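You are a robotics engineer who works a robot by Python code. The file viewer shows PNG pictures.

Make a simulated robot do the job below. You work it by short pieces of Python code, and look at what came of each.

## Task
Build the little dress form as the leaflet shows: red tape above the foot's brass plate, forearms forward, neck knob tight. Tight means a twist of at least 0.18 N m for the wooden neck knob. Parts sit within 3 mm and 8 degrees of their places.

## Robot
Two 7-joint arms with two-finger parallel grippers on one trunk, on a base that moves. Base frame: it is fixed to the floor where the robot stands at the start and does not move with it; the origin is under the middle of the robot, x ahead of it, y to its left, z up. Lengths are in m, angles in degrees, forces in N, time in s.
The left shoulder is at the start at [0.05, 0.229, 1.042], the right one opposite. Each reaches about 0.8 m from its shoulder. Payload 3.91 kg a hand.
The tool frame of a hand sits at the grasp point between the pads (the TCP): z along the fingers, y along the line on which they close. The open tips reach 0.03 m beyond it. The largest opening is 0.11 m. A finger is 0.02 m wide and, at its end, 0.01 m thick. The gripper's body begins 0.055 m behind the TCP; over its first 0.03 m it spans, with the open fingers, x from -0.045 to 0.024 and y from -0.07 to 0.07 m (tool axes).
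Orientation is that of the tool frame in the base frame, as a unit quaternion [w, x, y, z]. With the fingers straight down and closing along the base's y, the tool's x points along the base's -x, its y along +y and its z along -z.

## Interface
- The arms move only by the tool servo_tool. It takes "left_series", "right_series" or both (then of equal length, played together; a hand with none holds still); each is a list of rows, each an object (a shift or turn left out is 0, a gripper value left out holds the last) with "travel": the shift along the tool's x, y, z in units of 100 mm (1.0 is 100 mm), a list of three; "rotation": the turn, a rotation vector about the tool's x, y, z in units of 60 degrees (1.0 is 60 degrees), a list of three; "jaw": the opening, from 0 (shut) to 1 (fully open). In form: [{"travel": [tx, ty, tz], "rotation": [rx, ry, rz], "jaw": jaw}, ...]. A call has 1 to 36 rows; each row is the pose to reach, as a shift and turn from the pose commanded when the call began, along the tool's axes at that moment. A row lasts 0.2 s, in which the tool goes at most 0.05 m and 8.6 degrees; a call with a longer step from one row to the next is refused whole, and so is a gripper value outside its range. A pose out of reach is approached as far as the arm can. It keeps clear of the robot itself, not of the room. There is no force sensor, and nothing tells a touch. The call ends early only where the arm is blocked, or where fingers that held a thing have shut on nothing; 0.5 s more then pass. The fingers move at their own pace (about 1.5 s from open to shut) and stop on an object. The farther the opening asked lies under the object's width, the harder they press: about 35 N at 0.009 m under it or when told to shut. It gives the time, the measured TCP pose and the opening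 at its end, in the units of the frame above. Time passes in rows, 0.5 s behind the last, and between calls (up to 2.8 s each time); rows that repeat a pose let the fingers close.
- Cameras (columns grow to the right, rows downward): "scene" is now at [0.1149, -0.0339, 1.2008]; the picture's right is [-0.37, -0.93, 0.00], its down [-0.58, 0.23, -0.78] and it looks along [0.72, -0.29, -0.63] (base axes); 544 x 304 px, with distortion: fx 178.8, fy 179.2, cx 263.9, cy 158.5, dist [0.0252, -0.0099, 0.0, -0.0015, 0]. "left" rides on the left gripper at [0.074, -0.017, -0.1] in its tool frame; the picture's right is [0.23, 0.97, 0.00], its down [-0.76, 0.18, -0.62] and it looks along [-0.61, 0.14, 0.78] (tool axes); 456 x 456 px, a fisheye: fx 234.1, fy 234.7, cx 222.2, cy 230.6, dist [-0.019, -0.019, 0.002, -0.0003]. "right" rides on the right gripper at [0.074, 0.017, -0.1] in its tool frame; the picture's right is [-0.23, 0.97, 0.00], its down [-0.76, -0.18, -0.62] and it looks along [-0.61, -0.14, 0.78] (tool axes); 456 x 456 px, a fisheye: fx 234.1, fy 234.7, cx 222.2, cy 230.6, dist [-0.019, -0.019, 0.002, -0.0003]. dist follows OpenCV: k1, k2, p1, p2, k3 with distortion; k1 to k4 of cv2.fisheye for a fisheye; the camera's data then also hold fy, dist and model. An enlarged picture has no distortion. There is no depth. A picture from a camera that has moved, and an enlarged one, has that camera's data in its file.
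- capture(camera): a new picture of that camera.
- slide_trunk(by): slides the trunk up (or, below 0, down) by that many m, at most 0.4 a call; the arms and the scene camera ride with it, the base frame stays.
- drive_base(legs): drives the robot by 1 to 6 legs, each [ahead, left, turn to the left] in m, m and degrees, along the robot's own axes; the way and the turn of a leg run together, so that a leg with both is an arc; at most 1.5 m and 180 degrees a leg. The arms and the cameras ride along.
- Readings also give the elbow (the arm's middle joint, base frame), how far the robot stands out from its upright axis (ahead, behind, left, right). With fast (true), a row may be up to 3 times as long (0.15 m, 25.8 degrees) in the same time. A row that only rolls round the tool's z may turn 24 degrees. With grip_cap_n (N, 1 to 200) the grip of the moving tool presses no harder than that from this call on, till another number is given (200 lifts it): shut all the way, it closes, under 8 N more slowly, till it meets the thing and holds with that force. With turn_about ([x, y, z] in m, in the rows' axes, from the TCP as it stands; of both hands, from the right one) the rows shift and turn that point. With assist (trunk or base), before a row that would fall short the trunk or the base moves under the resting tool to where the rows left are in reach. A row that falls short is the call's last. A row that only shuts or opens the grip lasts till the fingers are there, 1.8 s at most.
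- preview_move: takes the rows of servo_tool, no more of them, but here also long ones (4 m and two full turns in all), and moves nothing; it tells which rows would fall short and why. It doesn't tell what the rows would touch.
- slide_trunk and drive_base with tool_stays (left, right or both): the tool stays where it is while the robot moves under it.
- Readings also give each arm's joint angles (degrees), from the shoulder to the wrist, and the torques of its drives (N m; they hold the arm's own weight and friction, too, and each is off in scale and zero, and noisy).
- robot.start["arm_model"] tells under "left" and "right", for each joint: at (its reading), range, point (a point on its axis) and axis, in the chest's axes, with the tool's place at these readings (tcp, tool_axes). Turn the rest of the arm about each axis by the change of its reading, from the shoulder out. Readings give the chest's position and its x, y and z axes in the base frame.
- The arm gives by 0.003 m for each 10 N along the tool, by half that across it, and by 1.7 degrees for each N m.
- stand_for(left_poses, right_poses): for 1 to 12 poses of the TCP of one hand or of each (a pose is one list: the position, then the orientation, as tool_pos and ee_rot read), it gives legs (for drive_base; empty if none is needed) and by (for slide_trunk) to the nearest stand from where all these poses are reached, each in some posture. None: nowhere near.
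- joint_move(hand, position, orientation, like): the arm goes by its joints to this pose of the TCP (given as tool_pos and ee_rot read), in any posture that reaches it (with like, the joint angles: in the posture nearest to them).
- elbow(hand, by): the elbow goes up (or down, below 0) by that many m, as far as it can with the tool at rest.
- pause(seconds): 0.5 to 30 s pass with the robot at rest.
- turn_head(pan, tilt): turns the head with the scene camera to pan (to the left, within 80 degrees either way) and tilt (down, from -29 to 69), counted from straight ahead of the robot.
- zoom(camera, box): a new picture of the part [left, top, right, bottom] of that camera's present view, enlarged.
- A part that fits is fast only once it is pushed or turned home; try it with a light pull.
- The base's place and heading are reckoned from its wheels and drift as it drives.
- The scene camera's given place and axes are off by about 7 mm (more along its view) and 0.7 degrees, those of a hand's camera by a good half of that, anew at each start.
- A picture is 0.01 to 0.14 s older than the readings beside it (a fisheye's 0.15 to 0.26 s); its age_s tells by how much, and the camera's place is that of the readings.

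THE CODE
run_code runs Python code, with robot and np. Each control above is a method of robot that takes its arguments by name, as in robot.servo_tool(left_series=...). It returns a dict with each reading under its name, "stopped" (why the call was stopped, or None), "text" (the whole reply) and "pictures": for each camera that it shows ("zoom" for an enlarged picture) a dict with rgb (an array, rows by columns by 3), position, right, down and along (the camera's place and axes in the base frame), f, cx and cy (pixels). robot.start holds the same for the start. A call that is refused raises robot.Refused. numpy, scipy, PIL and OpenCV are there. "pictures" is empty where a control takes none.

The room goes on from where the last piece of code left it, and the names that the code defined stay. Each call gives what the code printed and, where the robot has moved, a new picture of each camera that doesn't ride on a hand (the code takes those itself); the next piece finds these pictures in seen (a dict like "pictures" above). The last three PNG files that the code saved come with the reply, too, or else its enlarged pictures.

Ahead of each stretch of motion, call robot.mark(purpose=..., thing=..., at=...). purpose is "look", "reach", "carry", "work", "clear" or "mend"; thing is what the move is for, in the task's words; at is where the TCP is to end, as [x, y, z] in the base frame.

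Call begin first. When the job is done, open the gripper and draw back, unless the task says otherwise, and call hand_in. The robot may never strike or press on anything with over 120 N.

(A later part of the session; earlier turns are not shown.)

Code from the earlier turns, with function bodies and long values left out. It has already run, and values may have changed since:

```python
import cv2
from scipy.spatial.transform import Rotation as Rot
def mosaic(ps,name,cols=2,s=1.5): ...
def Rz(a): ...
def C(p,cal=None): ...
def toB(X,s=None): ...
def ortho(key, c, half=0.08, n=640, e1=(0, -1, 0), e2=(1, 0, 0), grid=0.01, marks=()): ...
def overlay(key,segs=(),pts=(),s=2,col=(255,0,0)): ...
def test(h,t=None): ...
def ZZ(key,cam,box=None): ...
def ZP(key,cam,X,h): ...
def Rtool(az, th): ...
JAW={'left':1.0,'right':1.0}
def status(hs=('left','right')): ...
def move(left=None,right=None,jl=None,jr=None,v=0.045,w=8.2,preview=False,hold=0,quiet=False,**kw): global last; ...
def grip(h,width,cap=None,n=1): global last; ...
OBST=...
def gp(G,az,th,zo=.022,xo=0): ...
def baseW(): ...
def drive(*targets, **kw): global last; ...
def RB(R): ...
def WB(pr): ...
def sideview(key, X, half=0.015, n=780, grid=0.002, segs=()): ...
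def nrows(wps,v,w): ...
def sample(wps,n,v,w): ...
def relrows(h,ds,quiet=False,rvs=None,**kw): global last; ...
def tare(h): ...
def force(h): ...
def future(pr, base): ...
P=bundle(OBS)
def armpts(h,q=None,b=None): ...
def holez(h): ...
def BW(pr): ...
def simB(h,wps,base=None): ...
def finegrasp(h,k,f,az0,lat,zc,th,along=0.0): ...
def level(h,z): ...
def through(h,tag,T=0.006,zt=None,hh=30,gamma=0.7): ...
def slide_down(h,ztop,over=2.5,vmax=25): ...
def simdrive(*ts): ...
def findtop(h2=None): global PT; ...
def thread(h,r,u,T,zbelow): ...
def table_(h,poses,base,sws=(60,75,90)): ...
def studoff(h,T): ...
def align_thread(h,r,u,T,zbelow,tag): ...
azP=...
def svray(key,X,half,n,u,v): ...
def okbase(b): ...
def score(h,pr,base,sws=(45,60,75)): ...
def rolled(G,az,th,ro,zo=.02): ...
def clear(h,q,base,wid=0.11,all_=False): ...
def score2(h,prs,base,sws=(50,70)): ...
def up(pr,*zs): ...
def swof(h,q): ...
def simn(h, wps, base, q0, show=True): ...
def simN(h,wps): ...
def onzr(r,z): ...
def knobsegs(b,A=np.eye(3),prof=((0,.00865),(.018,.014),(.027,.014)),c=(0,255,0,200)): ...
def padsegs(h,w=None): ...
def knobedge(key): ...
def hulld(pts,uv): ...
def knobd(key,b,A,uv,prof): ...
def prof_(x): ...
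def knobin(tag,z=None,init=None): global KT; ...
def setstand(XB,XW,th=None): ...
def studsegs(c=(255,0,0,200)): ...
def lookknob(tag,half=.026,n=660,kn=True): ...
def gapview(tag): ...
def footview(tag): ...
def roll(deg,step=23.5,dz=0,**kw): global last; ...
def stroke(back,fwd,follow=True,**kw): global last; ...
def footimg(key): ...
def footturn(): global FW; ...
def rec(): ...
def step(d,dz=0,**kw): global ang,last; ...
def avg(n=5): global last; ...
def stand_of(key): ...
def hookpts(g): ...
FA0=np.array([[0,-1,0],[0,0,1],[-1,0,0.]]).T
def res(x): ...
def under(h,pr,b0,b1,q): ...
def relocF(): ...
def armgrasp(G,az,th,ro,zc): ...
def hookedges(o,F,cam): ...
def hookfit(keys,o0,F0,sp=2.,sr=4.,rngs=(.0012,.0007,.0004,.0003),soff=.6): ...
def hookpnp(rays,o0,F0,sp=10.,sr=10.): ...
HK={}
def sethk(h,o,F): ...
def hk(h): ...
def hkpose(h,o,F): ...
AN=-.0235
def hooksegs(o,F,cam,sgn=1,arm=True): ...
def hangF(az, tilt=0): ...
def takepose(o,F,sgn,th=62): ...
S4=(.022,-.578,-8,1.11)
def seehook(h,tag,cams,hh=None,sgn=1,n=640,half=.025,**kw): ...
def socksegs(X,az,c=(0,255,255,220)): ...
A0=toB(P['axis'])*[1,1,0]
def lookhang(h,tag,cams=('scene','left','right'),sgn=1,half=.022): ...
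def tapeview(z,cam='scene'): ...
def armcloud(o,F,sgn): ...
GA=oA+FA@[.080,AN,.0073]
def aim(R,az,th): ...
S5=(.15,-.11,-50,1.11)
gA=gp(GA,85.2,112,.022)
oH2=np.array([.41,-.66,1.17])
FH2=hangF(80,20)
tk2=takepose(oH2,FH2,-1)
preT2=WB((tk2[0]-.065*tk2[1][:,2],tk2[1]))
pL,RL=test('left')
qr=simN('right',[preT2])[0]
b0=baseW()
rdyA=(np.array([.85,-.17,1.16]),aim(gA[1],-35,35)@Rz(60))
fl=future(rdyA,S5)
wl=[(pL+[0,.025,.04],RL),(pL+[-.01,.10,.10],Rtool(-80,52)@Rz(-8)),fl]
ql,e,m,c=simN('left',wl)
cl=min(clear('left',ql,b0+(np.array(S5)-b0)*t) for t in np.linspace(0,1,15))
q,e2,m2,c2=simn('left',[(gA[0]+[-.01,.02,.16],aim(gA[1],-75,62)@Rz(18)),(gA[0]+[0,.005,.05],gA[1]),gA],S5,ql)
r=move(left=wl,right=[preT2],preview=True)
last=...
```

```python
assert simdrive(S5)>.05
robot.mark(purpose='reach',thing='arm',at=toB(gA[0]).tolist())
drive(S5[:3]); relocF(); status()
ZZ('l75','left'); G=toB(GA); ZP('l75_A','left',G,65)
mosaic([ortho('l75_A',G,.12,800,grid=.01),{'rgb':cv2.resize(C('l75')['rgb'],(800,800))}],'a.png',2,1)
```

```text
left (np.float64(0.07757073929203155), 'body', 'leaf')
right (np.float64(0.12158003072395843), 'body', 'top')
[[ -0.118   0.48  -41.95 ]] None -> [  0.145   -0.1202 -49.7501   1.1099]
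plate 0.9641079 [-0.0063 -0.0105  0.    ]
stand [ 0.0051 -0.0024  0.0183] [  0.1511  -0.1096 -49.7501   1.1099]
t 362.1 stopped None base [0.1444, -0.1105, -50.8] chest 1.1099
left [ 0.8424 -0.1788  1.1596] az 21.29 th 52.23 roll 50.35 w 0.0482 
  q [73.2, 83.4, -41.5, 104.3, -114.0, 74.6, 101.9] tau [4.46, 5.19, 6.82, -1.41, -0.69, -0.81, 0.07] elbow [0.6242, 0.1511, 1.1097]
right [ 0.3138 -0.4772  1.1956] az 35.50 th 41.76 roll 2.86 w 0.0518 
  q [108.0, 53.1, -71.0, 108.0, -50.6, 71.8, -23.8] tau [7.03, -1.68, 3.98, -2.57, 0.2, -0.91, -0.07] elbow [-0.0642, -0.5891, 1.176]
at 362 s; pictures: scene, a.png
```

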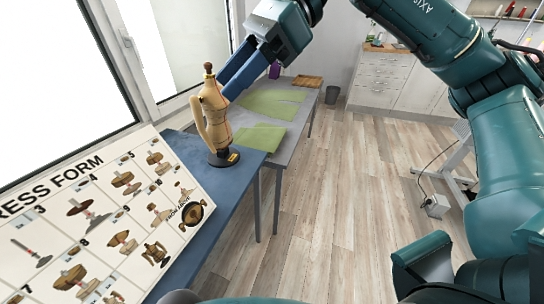

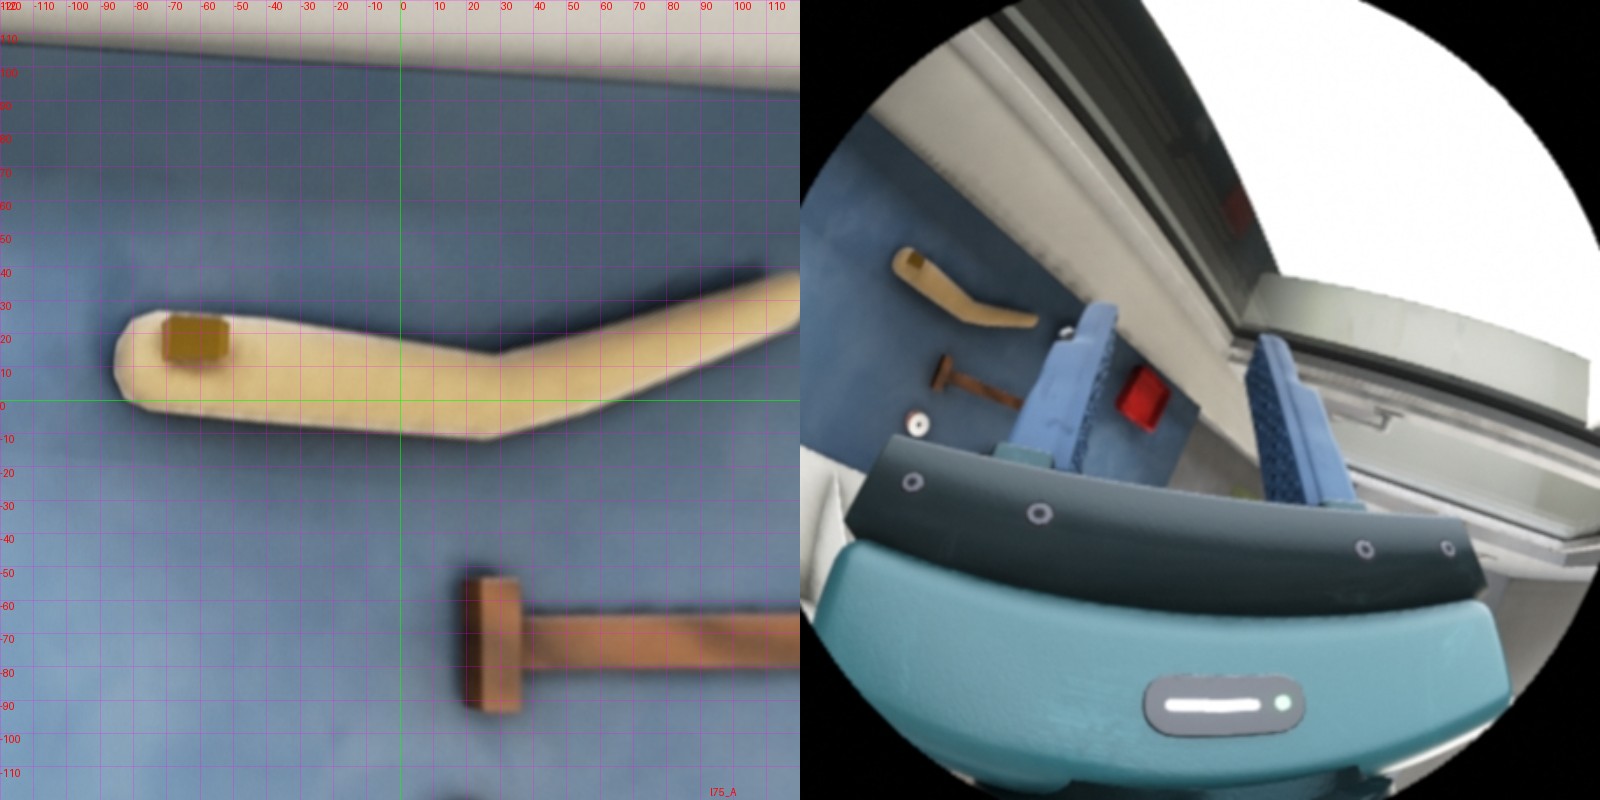

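```python
G=G+[.0035,0,0]; RA=Rtool(84,112)
def gA_(G): return G*[1,1,0]+Rz(84)[:,0]*.006+[0,0,.7835]-RA@[.01,0,.03],RA
gA=gA_(G); wl=[(gA[0]+[-.01,.02,.16],aim(RA,-75,62)@Rz(18)),(gA[0]+[0,.004,.045],RA)]
q,e,m,c=simN('left',wl+[gA]); print(score2('left',[BW(w) for w in wl+[gA]],baseW(),(50,60,70,80)))
r=move(left=wl+[gA],preview=True)
if c[0]>.022 and 'every row' in r['text']:
    ok=move(left=wl,jl=.046); print(clear('left',last['left_joint angles'],baseW(),all_=True))
    ZZ('l76','left'); ZP('l76_A','left',G+[0,.03,0],110)
    mosaic([ortho('l76_A',G,.09,800,grid=.01),{'rgb':cv2.resize(C('l76')['rgb'],(800,800))}],'a.png',2,1)
```

```text
left err 0.0000 margin 35 clear 0.030 ('body', 'back', 17) of 17 end 0.030 ('body', 'back') q [ 59.  53. -53.  49. -93.  74. 122.] sw 72
(17.7, 50, [50.0, 46.0, -26.0, 49.0, -112.0, 83.0, 120.0], 0.03, ('body', 'back'))
13 rows: every row is in reach
t 364.8 stopped None base [0.1445, -0.1104, -50.8] chest 1.1099
left [ 0.8784 -0.2427  0.8592] az 83.79 th 112.11 roll -0.06 w 0.0451 
  q [60.8, 54.5, -48.4, 52.5, -95.3, 80.1, 124.8] tau [8.3, 7.74, 5.2, 1.02, -0.1, -0.14, -0.01] elbow [0.6511, 0.0172, 1.0267]
[(np.float64(0.02843950929548905), 'body', 'back'), (np.float64(0.05436024516893598), 'upper', 'leaf'), (np.float64(0.05673530363239789), 'fore2', 'back'), (np.float64(0.05673530363239789), 'wrist', 'back')]
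at 365 s; pictures: scene, a.png
```

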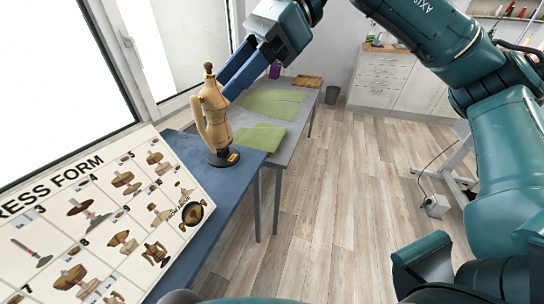

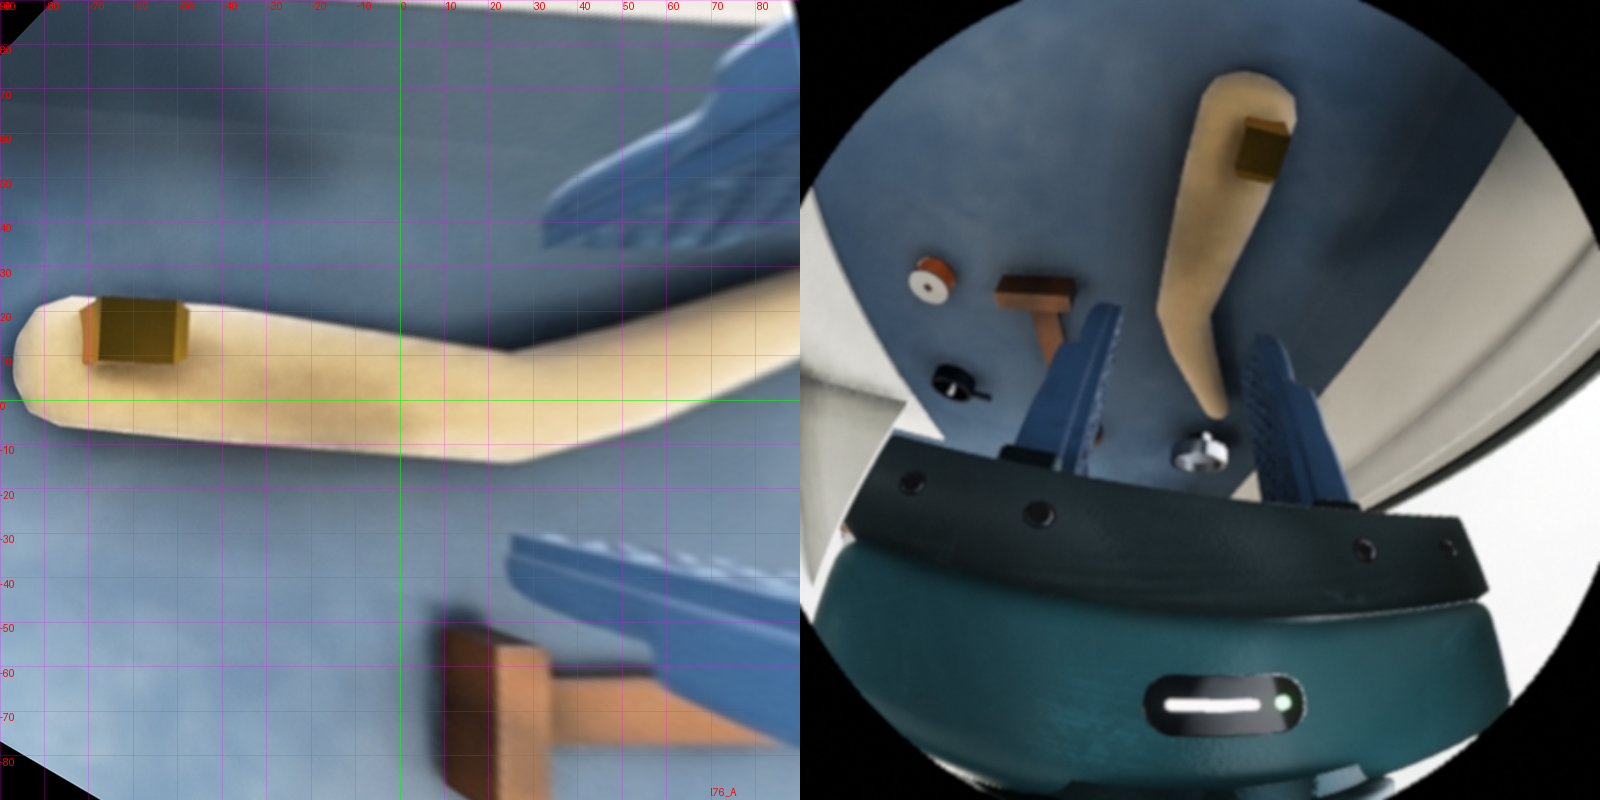

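```python
cpos=C('l76_A')['position']; Y=G+[.0158,.0685,0]; o0=cpos+(Y-cpos)*(.8175-cpos[2])/(Y[2]-cpos[2]); F0=Rz(-2.7)@FA0
ZP('l76_h','left',o0+F0@[.008,0,0],40); o,Fh=hookfit(['l76_h'],o0,F0,sp=1); print(o,Fh.T)
G=G+[.001,0,0]; gA=gA_(G); tare('left')
ok=move(left=[gA],jl=.042,v=.03); force('left')
grip('left',0,cap=30); sethk('left',o,Fh)
ZZ('l77','left'); sg=hooksegs(o,Fh,C('l77')['position'],-1)
mosaic([sideview('l76_h',o,.02,800,.004,hooksegs(o,Fh,C('l76_h')['position'],-1)),overlay('l77',segs=[s_[:2] for s_ in sg],s=1.75)],'a.png',2,1)
```

```text
fit shift [ 0.69 -1.67 -1.88] rot [-1.68 -3.68 -0.09] cam offs [0. 0.] n [73] res 0.43
[ 0.8902 -0.1786  0.8154] [[-0.0496 -0.9984  0.0261]
 [-0.0642  0.0293  0.9975]
 [-0.9967  0.0478 -0.0655]]
t 365.6 stopped None base [0.1445, -0.1104, -50.8] chest 1.1099
left [ 0.8791 -0.245   0.8155] az 84.20 th 112.14 roll -0.01 w 0.0423 
  q [57.5, 51.9, -48.9, 48.4, -95.3, 75.2, 122.1] tau [8.02, 8.55, 5.14, 1.43, -0.14, -0.32, 0.1] elbow [0.6492, 0.0083, 1.0125]
  pushes with [0.5 0.1 0.1]
t 366.6 stopped None base [0.1445, -0.1104, -50.8] chest 1.1099
left [ 0.8795 -0.2448  0.8159] az 84.21 th 112.14 roll 0.11 w 0.0256 
  q [57.6, 51.9, -48.9, 48.4, -95.3, 75.2, 122.0] tau [8.24, 7.46, 5.72, 0.87, -0.15, -0.17, -0.01] elbow [0.6492, 0.0083, 1.0125]
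left hook in tool [ 62.2337   4.0124 -24.8007] d [-0.9345  0.0516  0.3521] n [-0.355  -0.065  -0.9326]
at 367 s; pictures: scene, a.png
```

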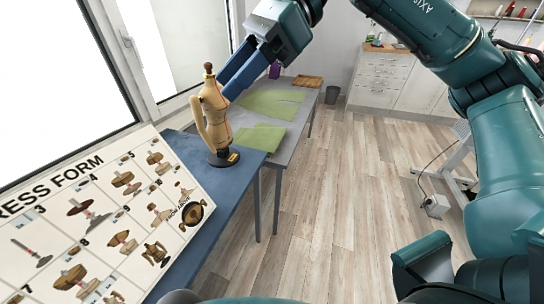

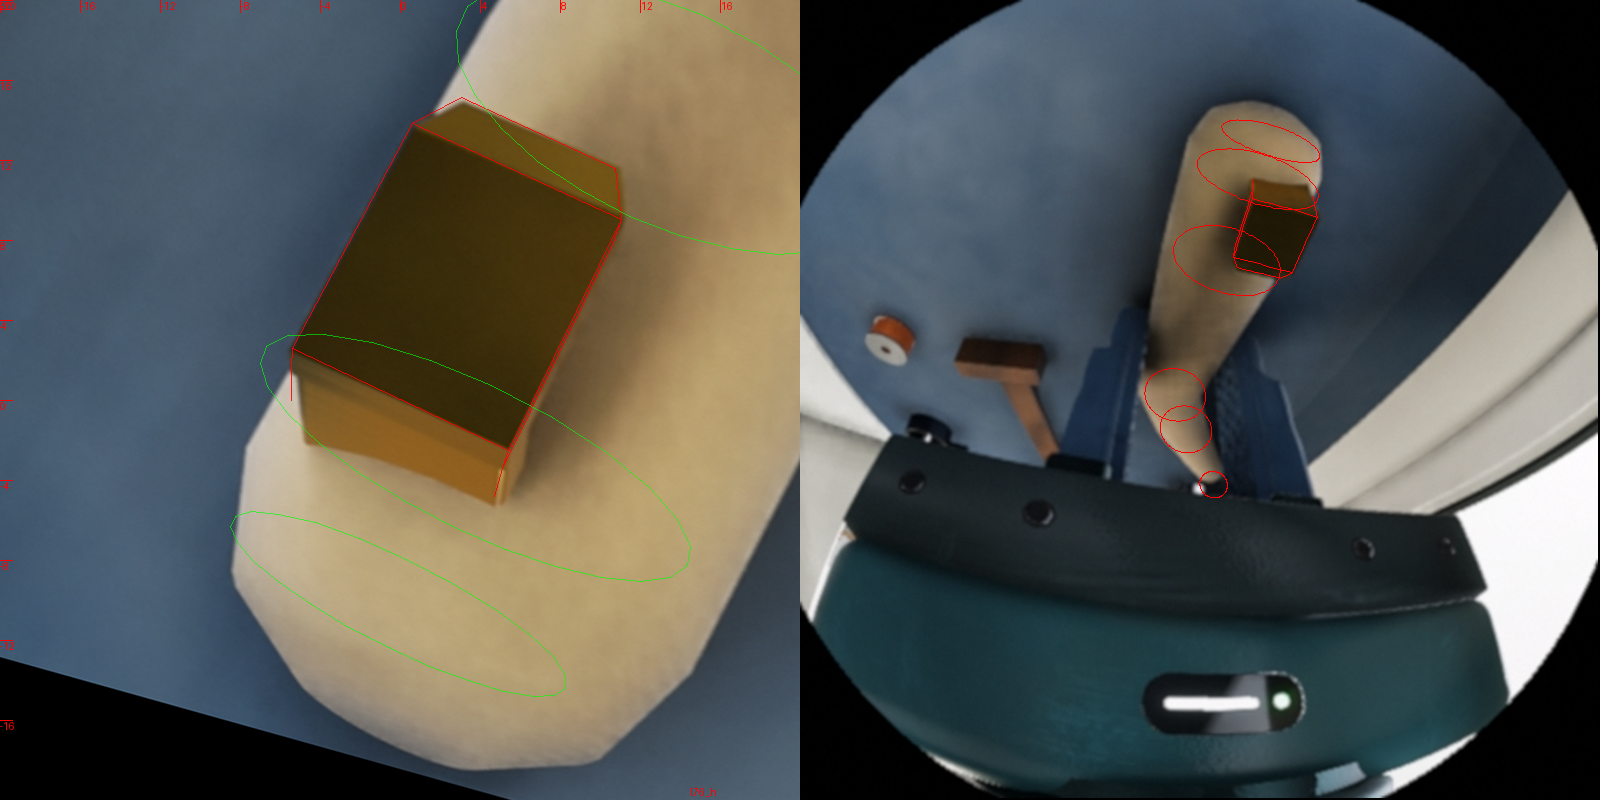

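```python
sethk('left',o0,F0); ims=seehook('left','a1',['left'],sgn=-1,sr=.1,sp=.7)
def carryclear(h,wps,sgn,skip=()):
    W=[test(h)]+list(wps); mc=(9,)
    for i,(p,R) in enumerate(sample(W,nrows(W,.02,5),.02,5)):
        cl=armcloud(*BW((p+R@HK[h][0],R@HK[h][1])),sgn)
        for k_,X in OBST.items():
            if k_ not in skip: mc=min(mc,(np.linalg.norm(cl[:,None]-X[None],axis=-1).min(),k_,i))
    print('held arm clear',mc,'of',i); return mc[0]
gv2=future(hkpose('left',oH2,FH2),S4); print(gv2[0],gv2[1].T)
pL,RL=test('left')
wl=[(pL+[0,.003,.045],RL),(pL+[-.02,.015,.20],aim(RL,-80,58)@Rz(8)),(np.array([.80,-.25,1.17]),aim(RL,-75,35)@Rz(45)),(np.array([.58,-.36,1.20]),aim(RL,-105,32)@Rz(100)),(gv2[0]+[.04,.01,.04],gv2[1]@Rz(-22)),gv2]
q,e,m,c=simN('left',wl); cc=carryclear('left',wl,-1,('table',))
r=move(left=wl,preview=True); print(nrows([test('left')]+wl,.045,8.2),[round(np.degrees(Rot.from_matrix(RL.T@w[1]).magnitude())) for w in wl])
mosaic(ims,'a.png',1,1)
```

```text
left hook in tool [ 62.8861   3.2428 -27.3264] d [-0.9249  0.054   0.3764] n [-0.3768  0.0018 -0.9263]
fit shift [ 0.37 -0.5   0.43] rot [-0.01  0.01 -0.05] cam offs [0. 0.] n [57] res 0.15
left hook in tool [ 62.3023   3.6737 -27.5486] d [-0.925   0.0531  0.3763] n [-0.3767  0.002  -0.9263]
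[ 0.3946 -0.4261  1.1055] [[-0.5642 -0.3655  0.7403]
 [-0.5878  0.8075 -0.0492]
 [-0.5798 -0.4629 -0.6704]]
left err 0.0000 margin 30 clear -0.053 ('upper', 'leaf', 45) of 46 end -0.053 ('upper', 'leaf') q [ 76.  28. -48. 109. -80.  80. -16.] sw 58
held arm clear (np.float64(0.060273792532588376), 'back', 0) of 56
33 rows: left hand would fall short: row 27, 28, 29, 30, 31, 32, 33 (row 27: joint 3, 7 at its end (1 is at the shoulder); short by 0.007 m and 170.0 degrees; another posture of the arm reaches the last pose; with assist the robot looks for a place from which the rows are in reach)
33 [0, 14, 56, 105, 160, 139]
at 367 s; pictures: scene, a.png
```

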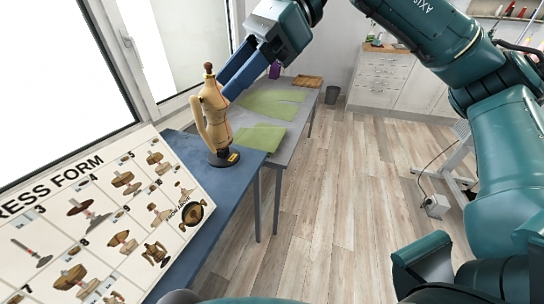

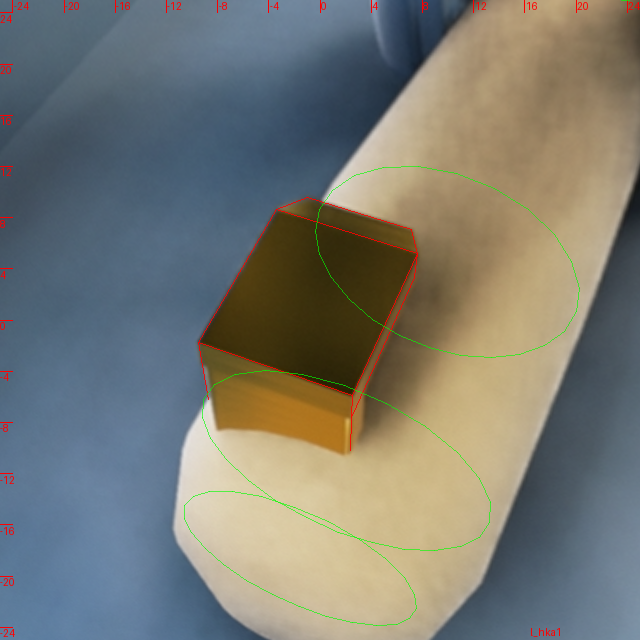

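```python
wl=[(pL+[0,.003,.045],RL),(pL+[-.02,.025,.20],aim(RL,-75,58)@Rz(12)),(np.array([.82,-.18,1.22]),aim(RL,-45,28)@Rz(55))]
q,e,m,c=simN('left',wl); cc=carryclear('left',wl,-1,('table',)); b0=baseW()
print(min(clear('left',q,b0+(np.array(S4)-b0)*t) for t in np.linspace(0,1,15)))
o_,F_=wl[-1][0]+wl[-1][1]@HK['left'][0],wl[-1][1]@HK['left'][1]; zmin=armcloud(o_,F_,-1)[:,2].min(); print('lowest',zmin)
r=move(left=wl,preview=True)
if 'every row' in r['text'] and c[0]>.022 and cc>.04 and zmin>1.09:
    robot.mark(purpose='carry',thing='arm',at=toB(hkpose('left',oH2,FH2)[0]).tolist())
    ok=move(left=wl); ims=seehook('left','a2',['left'],sgn=-1,sr=.5,sp=.7); mosaic(ims,'a.png',1,1)
    if ok and last['left_grip_width']>.02 and simdrive(S4)>.045:
        drive(S4[:3]); relocF(); status()
```

```text
left err 0.0000 margin 34 clear 0.028 ('body', 'back', 0) of 19 end 0.163 ('cam', 'back') q [  76.   84.  -36.  104. -107.   73.  107.] sw 60
held arm clear (np.float64(0.06024911449101304), 'back', 0) of 23
(np.float64(0.13408338996246835), 'body', 'leaf')
lowest 1.1913154791329288
14 rows: every row is in reach
t 369.8 stopped None base [0.1445, -0.1104, -50.8] chest 1.1099
left [ 0.8211 -0.1821  1.2198] az 31.57 th 66.67 roll 61.22 w 0.0256 
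  q [73.9, 82.5, -32.6, 104.0, -107.5, 74.0, 106.7] tau [4.14, 5.26, 6.6, -1.71, -0.52, -1.19, 0.12] elbow [0.6248, 0.1518, 1.1115]
fit shift [-0.08  0.04 -0.02] rot [ 0.16  0.08 -0.18] cam offs [0. 0.] n [57] res 0.15
left hook in tool [ 62.2801   3.6467 -27.5934] d [-0.9261  0.05    0.374 ] n [-0.3743  0.0036 -0.9273]
left (np.float64(0.1344165694182998), 'body', 'leaf')
right (np.float64(0.1217287428073609), 'body', 'top')
[[ 0.116 -0.484 41.75 ]] None -> [ 0.0234 -0.5719 -7.1501  1.1094]
plate 0.9831569 [0.0015 0.009  0.    ]
stand [ 0.0038 -0.0114  0.0183] [ 0.0221 -0.5809 -7.1501  1.1094]
t 374.5 stopped None base [0.0045, -0.5684, -8.2] chest 1.1094
left [ 0.5536 -0.1641  1.2189] az 74.62 th 67.02 roll 61.18 w 0.0256 
  q [73.9, 82.6, -32.6, 104.1, -107.4, 74.0, 106.7] tau [4.53, 4.45, 6.61, -1.92, -0.6, -1.08, 0.04] elbow [0.1845, -0.055, 1.1118]
right [ 0.3835 -0.7248  1.1953] az 78.20 th 41.80 roll 2.86 w 0.0518 
  q [108.0, 53.1, -71.0, 108.0, -50.6, 71.8, -23.8] tau [6.96, -1.76, 3.92, -2.57, 0.2, -0.91, -0.05] elbow [0.1804, -1.0679, 1.1779]
at 375 s; pictures: scene, a.png
```

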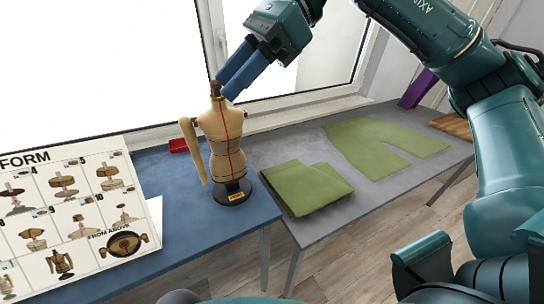

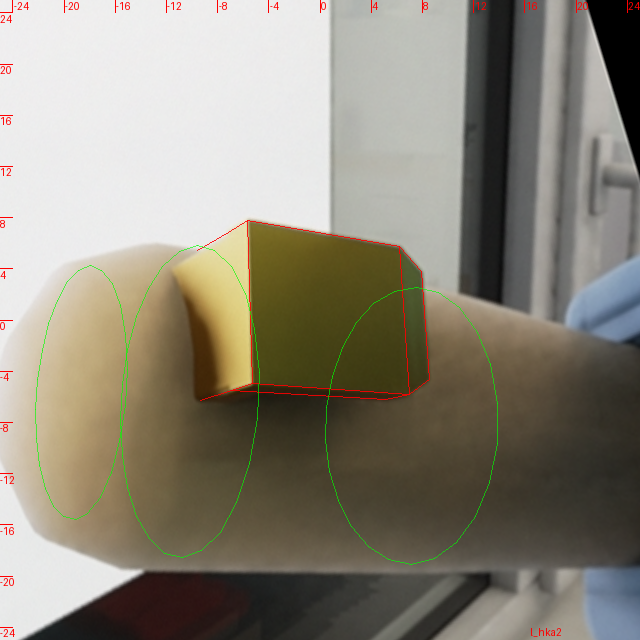

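```python
pR,RR=test('right'); FH2=hangF(79.7,20); t_=takepose(np.zeros(3),FH2,-1); oH2=pR+.065*t_[1][:,2]-t_[0]; tk2=takepose(oH2,FH2,-1); gv2=hkpose('left',oH2,FH2); print(oH2,gv2[0])
print('cameras apart',np.linalg.norm(gv2[0]+gv2[1]@[.088,-.021,-.116]-tk2[0]-tk2[1]@[.088,.021,-.116]))
wl=[(np.array([.45,-.40,1.19]),gv2[1]@Rz(-50)),(gv2[0]+[.005,.06,.01],gv2[1]),gv2]
q,e,m,c=simN('left',wl); cc=carryclear('left',wl,-1,('table',)); RL=test('left')[1]; print([round(np.degrees(Rot.from_matrix(RL.T@w[1]).magnitude())) for w in wl])
r=move(left=wl,preview=True)
if 'every row' in r['text'] and c[0]>.03 and cc>.04:
    ok=move(left=wl)
    ims=seehook('left','a3',['left','scene'],sgn=-1,sr=2,sp=1,soff=1.2); o,Fh=hk('left'); X=o+Fh@[.03,AN,0]; ZP('r78_A','right',X,70)
    mosaic(ims+[sideview('r78_A',X,.05,640,.005,hooksegs(o,Fh,C('r78_A')['position'],-1))],'a.png',3,1)
    tk2=takepose(o,Fh,-1); move(right=[tk2],preview=True)
```

```text
[ 0.396  -0.6536  1.1701] [ 0.4067 -0.6341  1.1055]
cameras apart 0.11001627817995772
left err 0.0000 margin 15 clear 0.086 ('body', 'armB', 33) of 33 end 0.086 ('body', 'armB') q [ 78.  30. -51. 109. -78.  78. -17.] sw 60
held arm clear (np.float64(0.10591155082395126), 'form', 39) of 39
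[122, 159, 159]
25 rows: every row is in reach
t 379.8 stopped None base [0.0045, -0.5685, -8.2] chest 1.1091
left [ 0.4069 -0.6338  1.1061] az -101.46 th 41.78 roll -2.43 w 0.0256 
  q [75.1, 27.2, -47.2, 108.3, -80.6, 81.0, -16.1] tau [7.9, 0.94, 6.76, -0.76, -0.15, -1.14, 0.14] elbow [0.3814, -0.2636, 1.0514]
fit shift [-0.17 -0.16 -0.18] rot [-0.1   0.17 -0.25] cam offs [ 0.   -0.    0.61 -0.69] n [57, 52] res 0.18
left hook in tool [ 62.2672   3.7713 -27.3499] d [-0.9252  0.0509  0.3761] n [-0.3766 -0.0013 -0.9264]
2 rows: every row is in reach
at 380 s; pictures: scene, a.png
```

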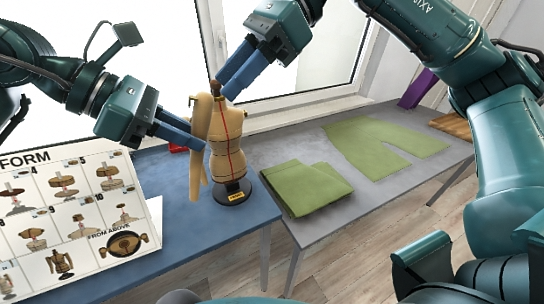

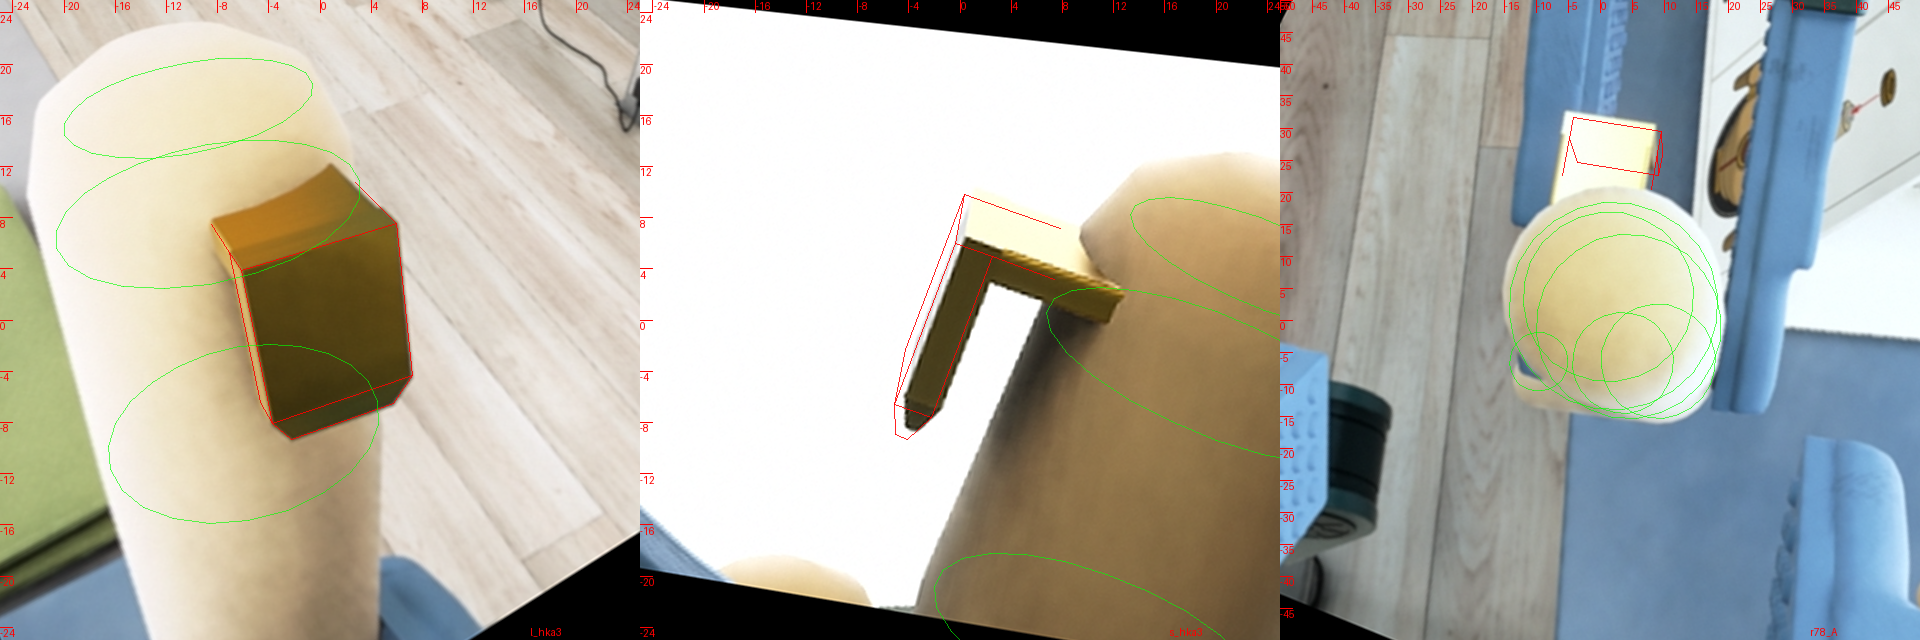

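```python
robot.mark(purpose='reach',thing='arm',at=tk2[0].tolist())
ok=move(right=[tk2],jr=.042,v=.03)
o,Fh=hk('left'); X=o+Fh@[.025,AN+.008,0]; ims=[]
for cam,h in(('right',60),('left',75),('scene',32)):
    key=cam[0]+'79'; ZP(key,cam,X,h); ims.append(sideview(key,X,.04,640,.005,hooksegs(o,Fh,C(key)['position'],-1)+padsegs('right')))
mosaic(ims,'a.png',3,1)
```

```text
t 381.3 stopped None base [0.0045, -0.5685, -8.2] chest 1.1091
right [ 0.3948 -0.6775  1.1516] az 78.26 th 42.31 roll 2.61 w 0.0415 
  q [104.6, 47.6, -74.7, 111.4, -57.8, 64.0, -19.4] tau [7.9, -0.7, 4.39, -2.22, 0.17, -0.89, -0.05] elbow [0.2077, -1.0496, 1.1716]
at 381 s; pictures: scene, a.png
```

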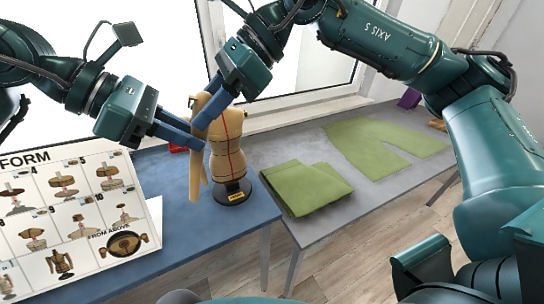

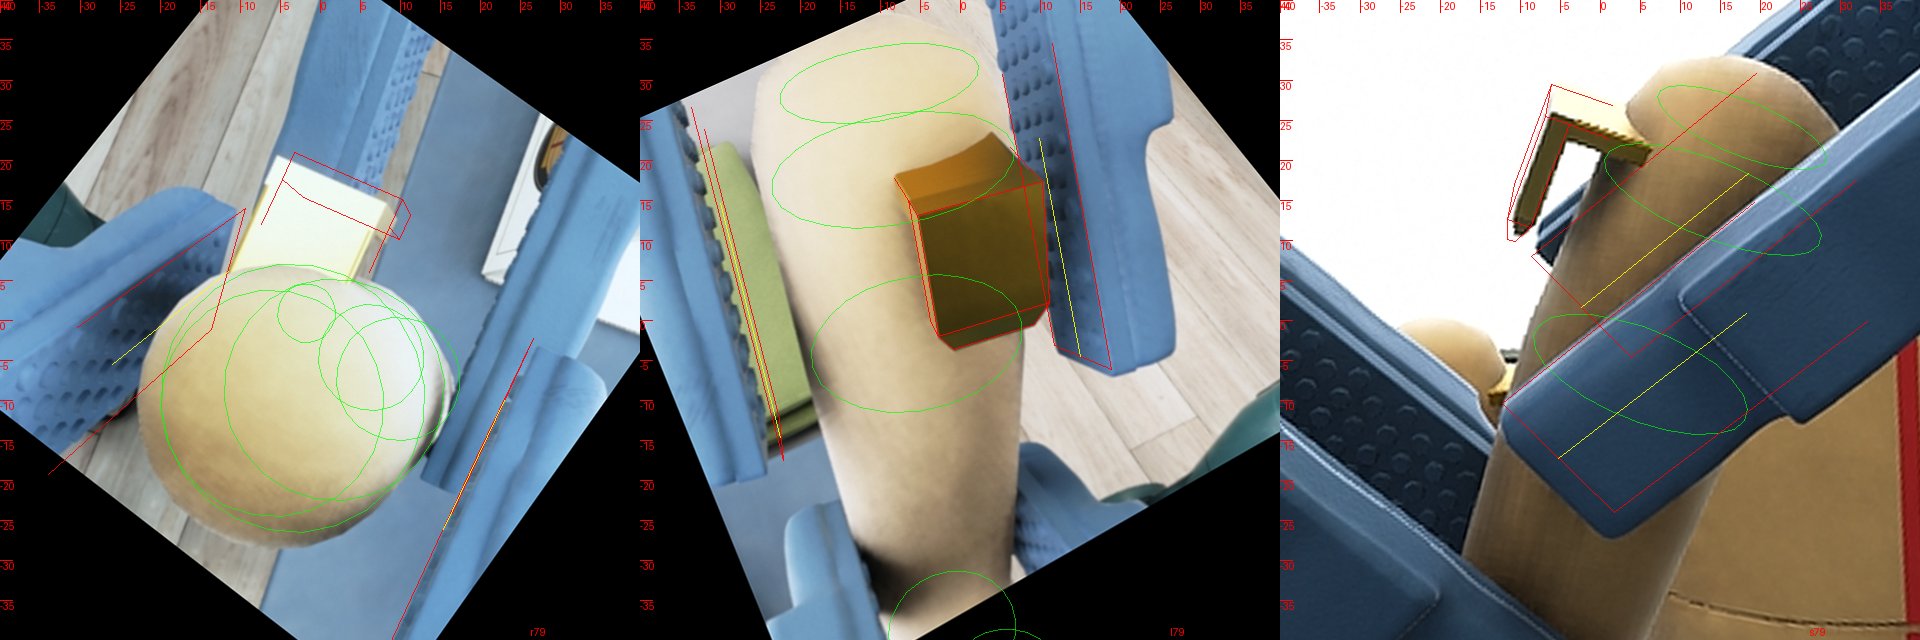

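```python
last=robot.servo_tool(right_series=[{'travel':[0,-.01,0]},{'travel':[0,-.01,0],'jaw':0}],grip_cap_n=35); JAW['right']=0; status(['right'])
assert .025<last['right_grip_width']<.031
o,Fh=hk('left'); sethk('right',o,Fh)
pL,RL=test('left'); bk=(pL-RL[:,2]*.06,RL)
robot.mark(purpose='clear',thing='arm',at=bk[0].tolist())
grip('left',.05); ok=move(left=[bk])
ims=seehook('right','a4',['right','left','scene'],sgn=-1,rngs=(.0015,.001,.0005,.0003),soff=1)
mosaic(ims,'a.png',3,1)
SRb=toB(P['sockR'])-[0,0,.001]; A0=toB(P['axis'])*[1,1,0]; ZP('s80_sR','scene',SRb,10); ZP('l80_sR','left',SRb,18)
mosaic([sideview(k_,SRb,.016,640,.002,socksegs(SRb,azP)) for k_ in('s80_sR','l80_sR')],'b.png',2,1)
```

```text
t 382.1 stopped None base [0.0045, -0.5685, -8.2] chest 1.1091
right [ 0.3944 -0.6773  1.1519] az 78.24 th 42.31 roll 2.69 w 0.0283 
  q [104.7, 47.6, -74.6, 111.6, -57.8, 63.9, -19.3] tau [7.62, -1.22, 4.28, -1.23, 0.4, -0.82, 0.0] elbow [0.2073, -1.0488, 1.173]
right hook in tool [30.1499 -3.2814  3.97  ] d [-0.4678 -0.0552  0.8821] n [ 0.8835 -0.0006  0.4685]
t 382.9 stopped None base [0.0045, -0.5685, -8.2] chest 1.1091
left [ 0.4062 -0.6342  1.1069] az -101.57 th 41.81 roll -2.49 w 0.0498 
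  q [75.1, 27.3, -47.1, 108.3, -80.5, 81.1, -16.3] tau [8.31, 0.57, 6.47, -1.06, -0.16, -0.83, 0.07] elbow [0.3819, -0.2606, 1.0492]
t 383.7 stopped None base [0.0045, -0.5685, -8.2] chest 1.1091
left [ 0.4133 -0.5898  1.1466] az -101.62 th 41.77 roll -2.55 w 0.0498 
  q [78.3, 31.7, -42.0, 106.5, -73.4, 86.4, -18.0] tau [8.03, 0.71, 6.02, -1.97, -0.12, -0.79, 0.02] elbow [0.3773, -0.2372, 1.068]
fit shift [-0.41 -0.23  0.05] rot [-0.1   0.84 -0.07] cam offs [-0.    0.   -0.12  0.04 -1.48  0.18] n [22, 53, 51] res 0.45
right hook in tool [30.0134 -3.5229  3.7221] d [-0.4713 -0.0681  0.8793] n [0.8812 0.0049 0.4727]
at 384 s; pictures: scene, a.png, b.png
```

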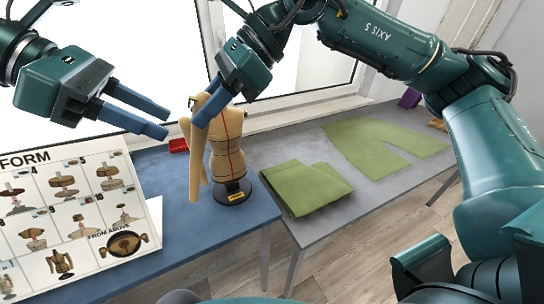

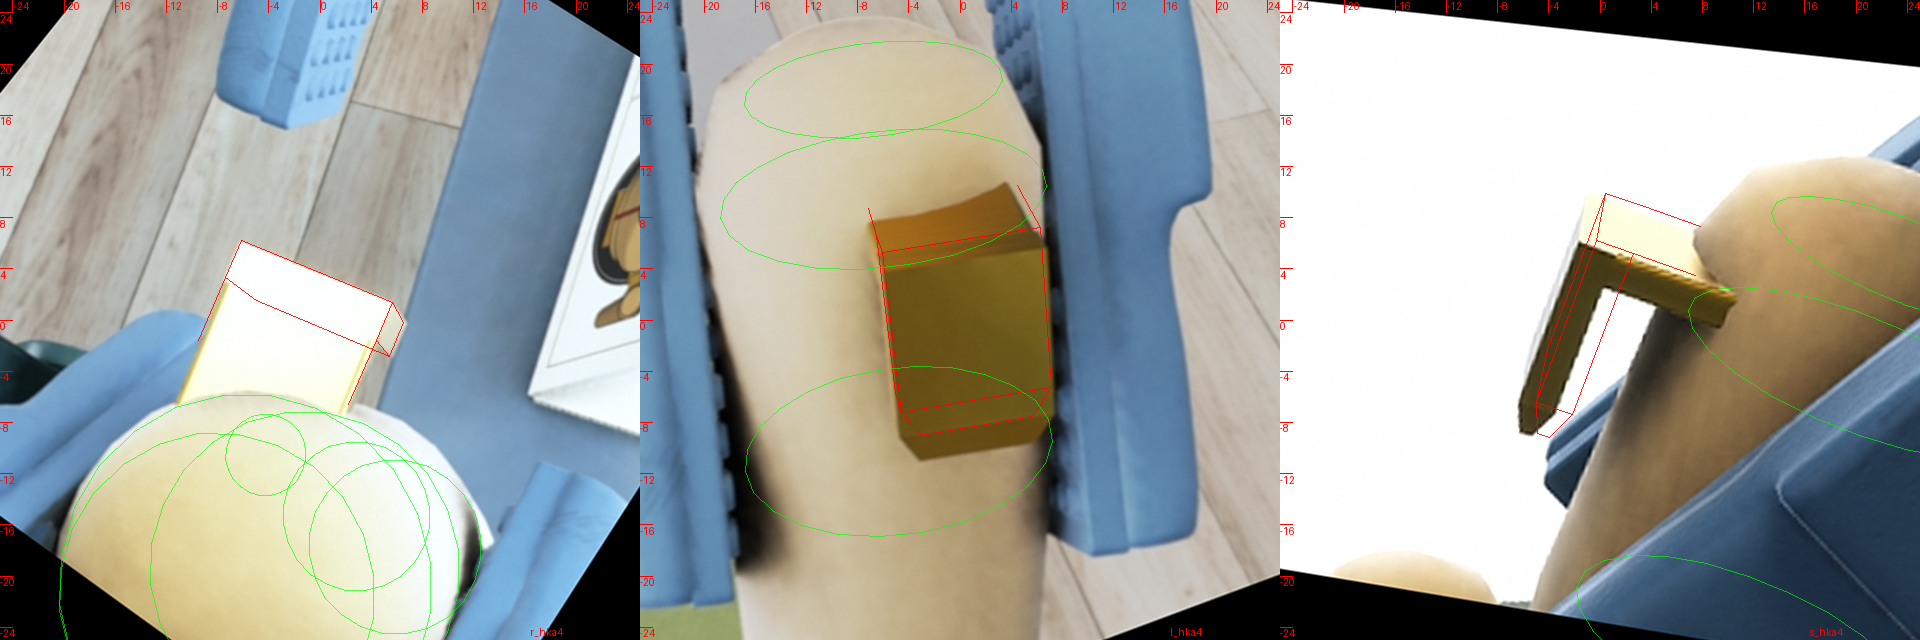

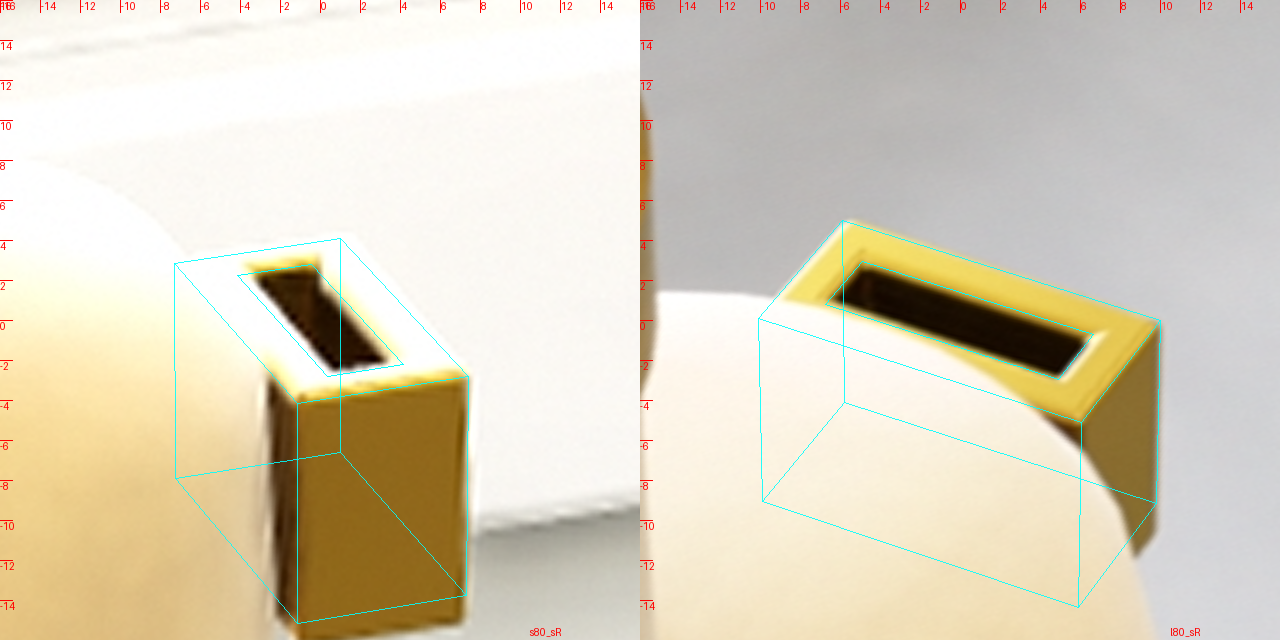

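```python
SK=SRb.copy(); azS=azP-.8; FS=hangF(azS)
oS=SK+FS[:,1]*.0015+[0,0,.003]; hv=hkpose('right',oS+[0,0,.018],FS)
wr=[hkpose('right',np.array([.43,-.79,1.13]),hangF(83,3)),(hv[0]+[-.035,-.018,.012],hv[1]),(hv[0]+[-.004,-.008,.004],hv[1]),hv]
q,e,m,c=simN('right',wr); cc=carryclear('right',wr[:3],-1); r=move(right=wr,preview=True)
if 'every row' in r['text'] and cc>.006:
    robot.mark(purpose='carry',thing='arm',at=hkpose('right',oS,FS)[0].tolist())
    ok=move(right=wr)
    mosaic(lookhang('right','5',('scene','right','left'),-1),'a.png',3,1)
```

```text
right err 0.0000 margin 25 clear 0.070 ('cam', 'top', 12) of 12 end 0.070 ('cam', 'top') q [100.  39. -82.  71. -64.  89. -60.] sw 83
held arm clear (np.float64(0.01387570571073773), 'top', 13) of 15
9 rows: every row is in reach
t 385.8 stopped None base [0.0045, -0.5685, -8.2] chest 1.1091
right [ 0.5358 -0.8255  1.0718] az 86.47 th 61.86 roll 3.70 w 0.0283 
  q [99.2, 38.5, -80.6, 70.2, -65.4, 89.6, -59.6] tau [10.1, -0.69, 4.48, -0.1, 0.33, -0.58, 0.0] elbow [0.2484, -1.014, 1.1511]
tip - slot, in d n s (mm) [-2.9777  0.7737  2.2218] turn [-0.0264  0.2019 -0.1054]
at 387 s; pictures: scene, a.png
```

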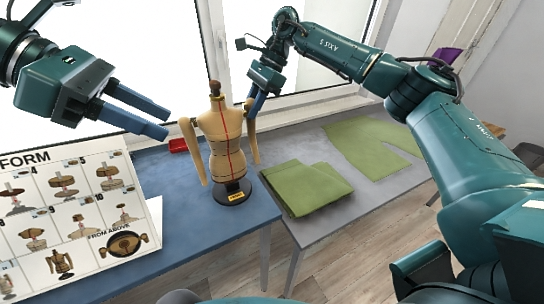

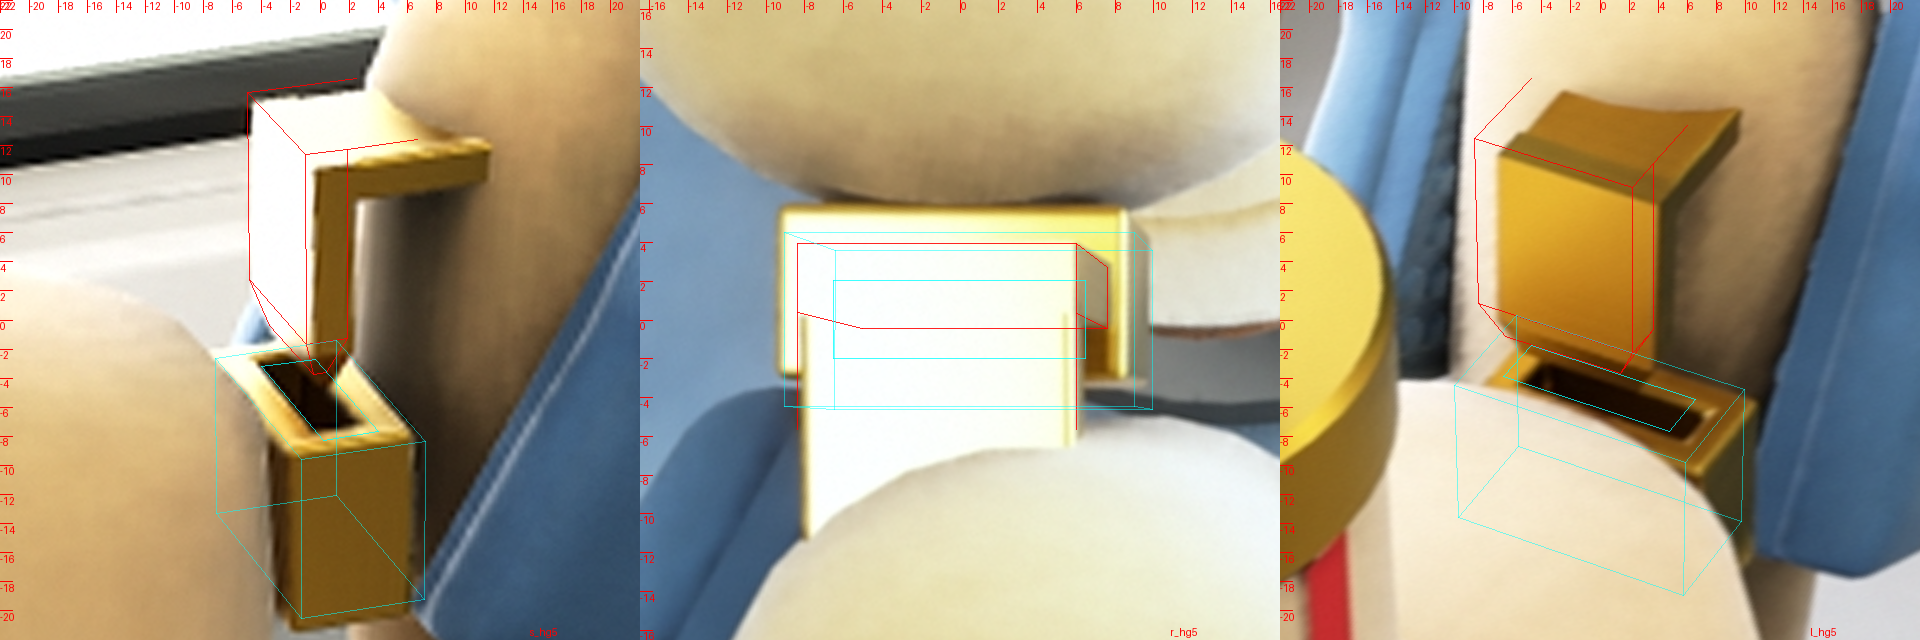

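```python
tare('right'); d=.65*FS[:,1]-2.5*FS[:,2]
relrows('right',[d+[0,0,-z] for z in(0,1.5,5,9)],quiet=True); F1=force('right')
ims=lookhang('right','6',('scene','right','left'),-1)
o,Fh=hk('right'); depth=(SK[2]-(o[2]-.017))*1000
if abs(F1[2])<2.5 and depth>3:
    relrows('right',[[0,0,-z] for z in(4,8,14.5-depth+2.8)]); force('right')
    ims+=lookhang('right','7',('scene','right','left'),-1)
mosaic(ims,'a.png',3,1)
```

```text
pushes with [ 0.  -0.4  0. ]
tip - slot, in d n s (mm) [ 5.3227  0.7548 -1.2484] turn [ 0.0075  0.181  -0.0958]
t 388.9 stopped None base [0.0045, -0.5686, -8.2] chest 1.1085
right [ 0.5316 -0.8261  1.0556] az 86.49 th 61.35 roll 3.86 w 0.0283 
  q [98.2, 40.1, -82.3, 72.7, -64.7, 86.7, -59.8] tau [6.94, -1.81, 2.29, 0.52, 0.02, -0.11, -0.18] elbow [0.2439, -1.0195, 1.1497]
  moved mm [-0.7 -0.8 -7.9]
  pushes with [-0.6  1.4 -6.4]
tip - slot, in d n s (mm) [12.9866 -0.067  -1.9268] turn [-0.0817  0.0493  0.408 ]
at 389 s; pictures: scene, a.png
```

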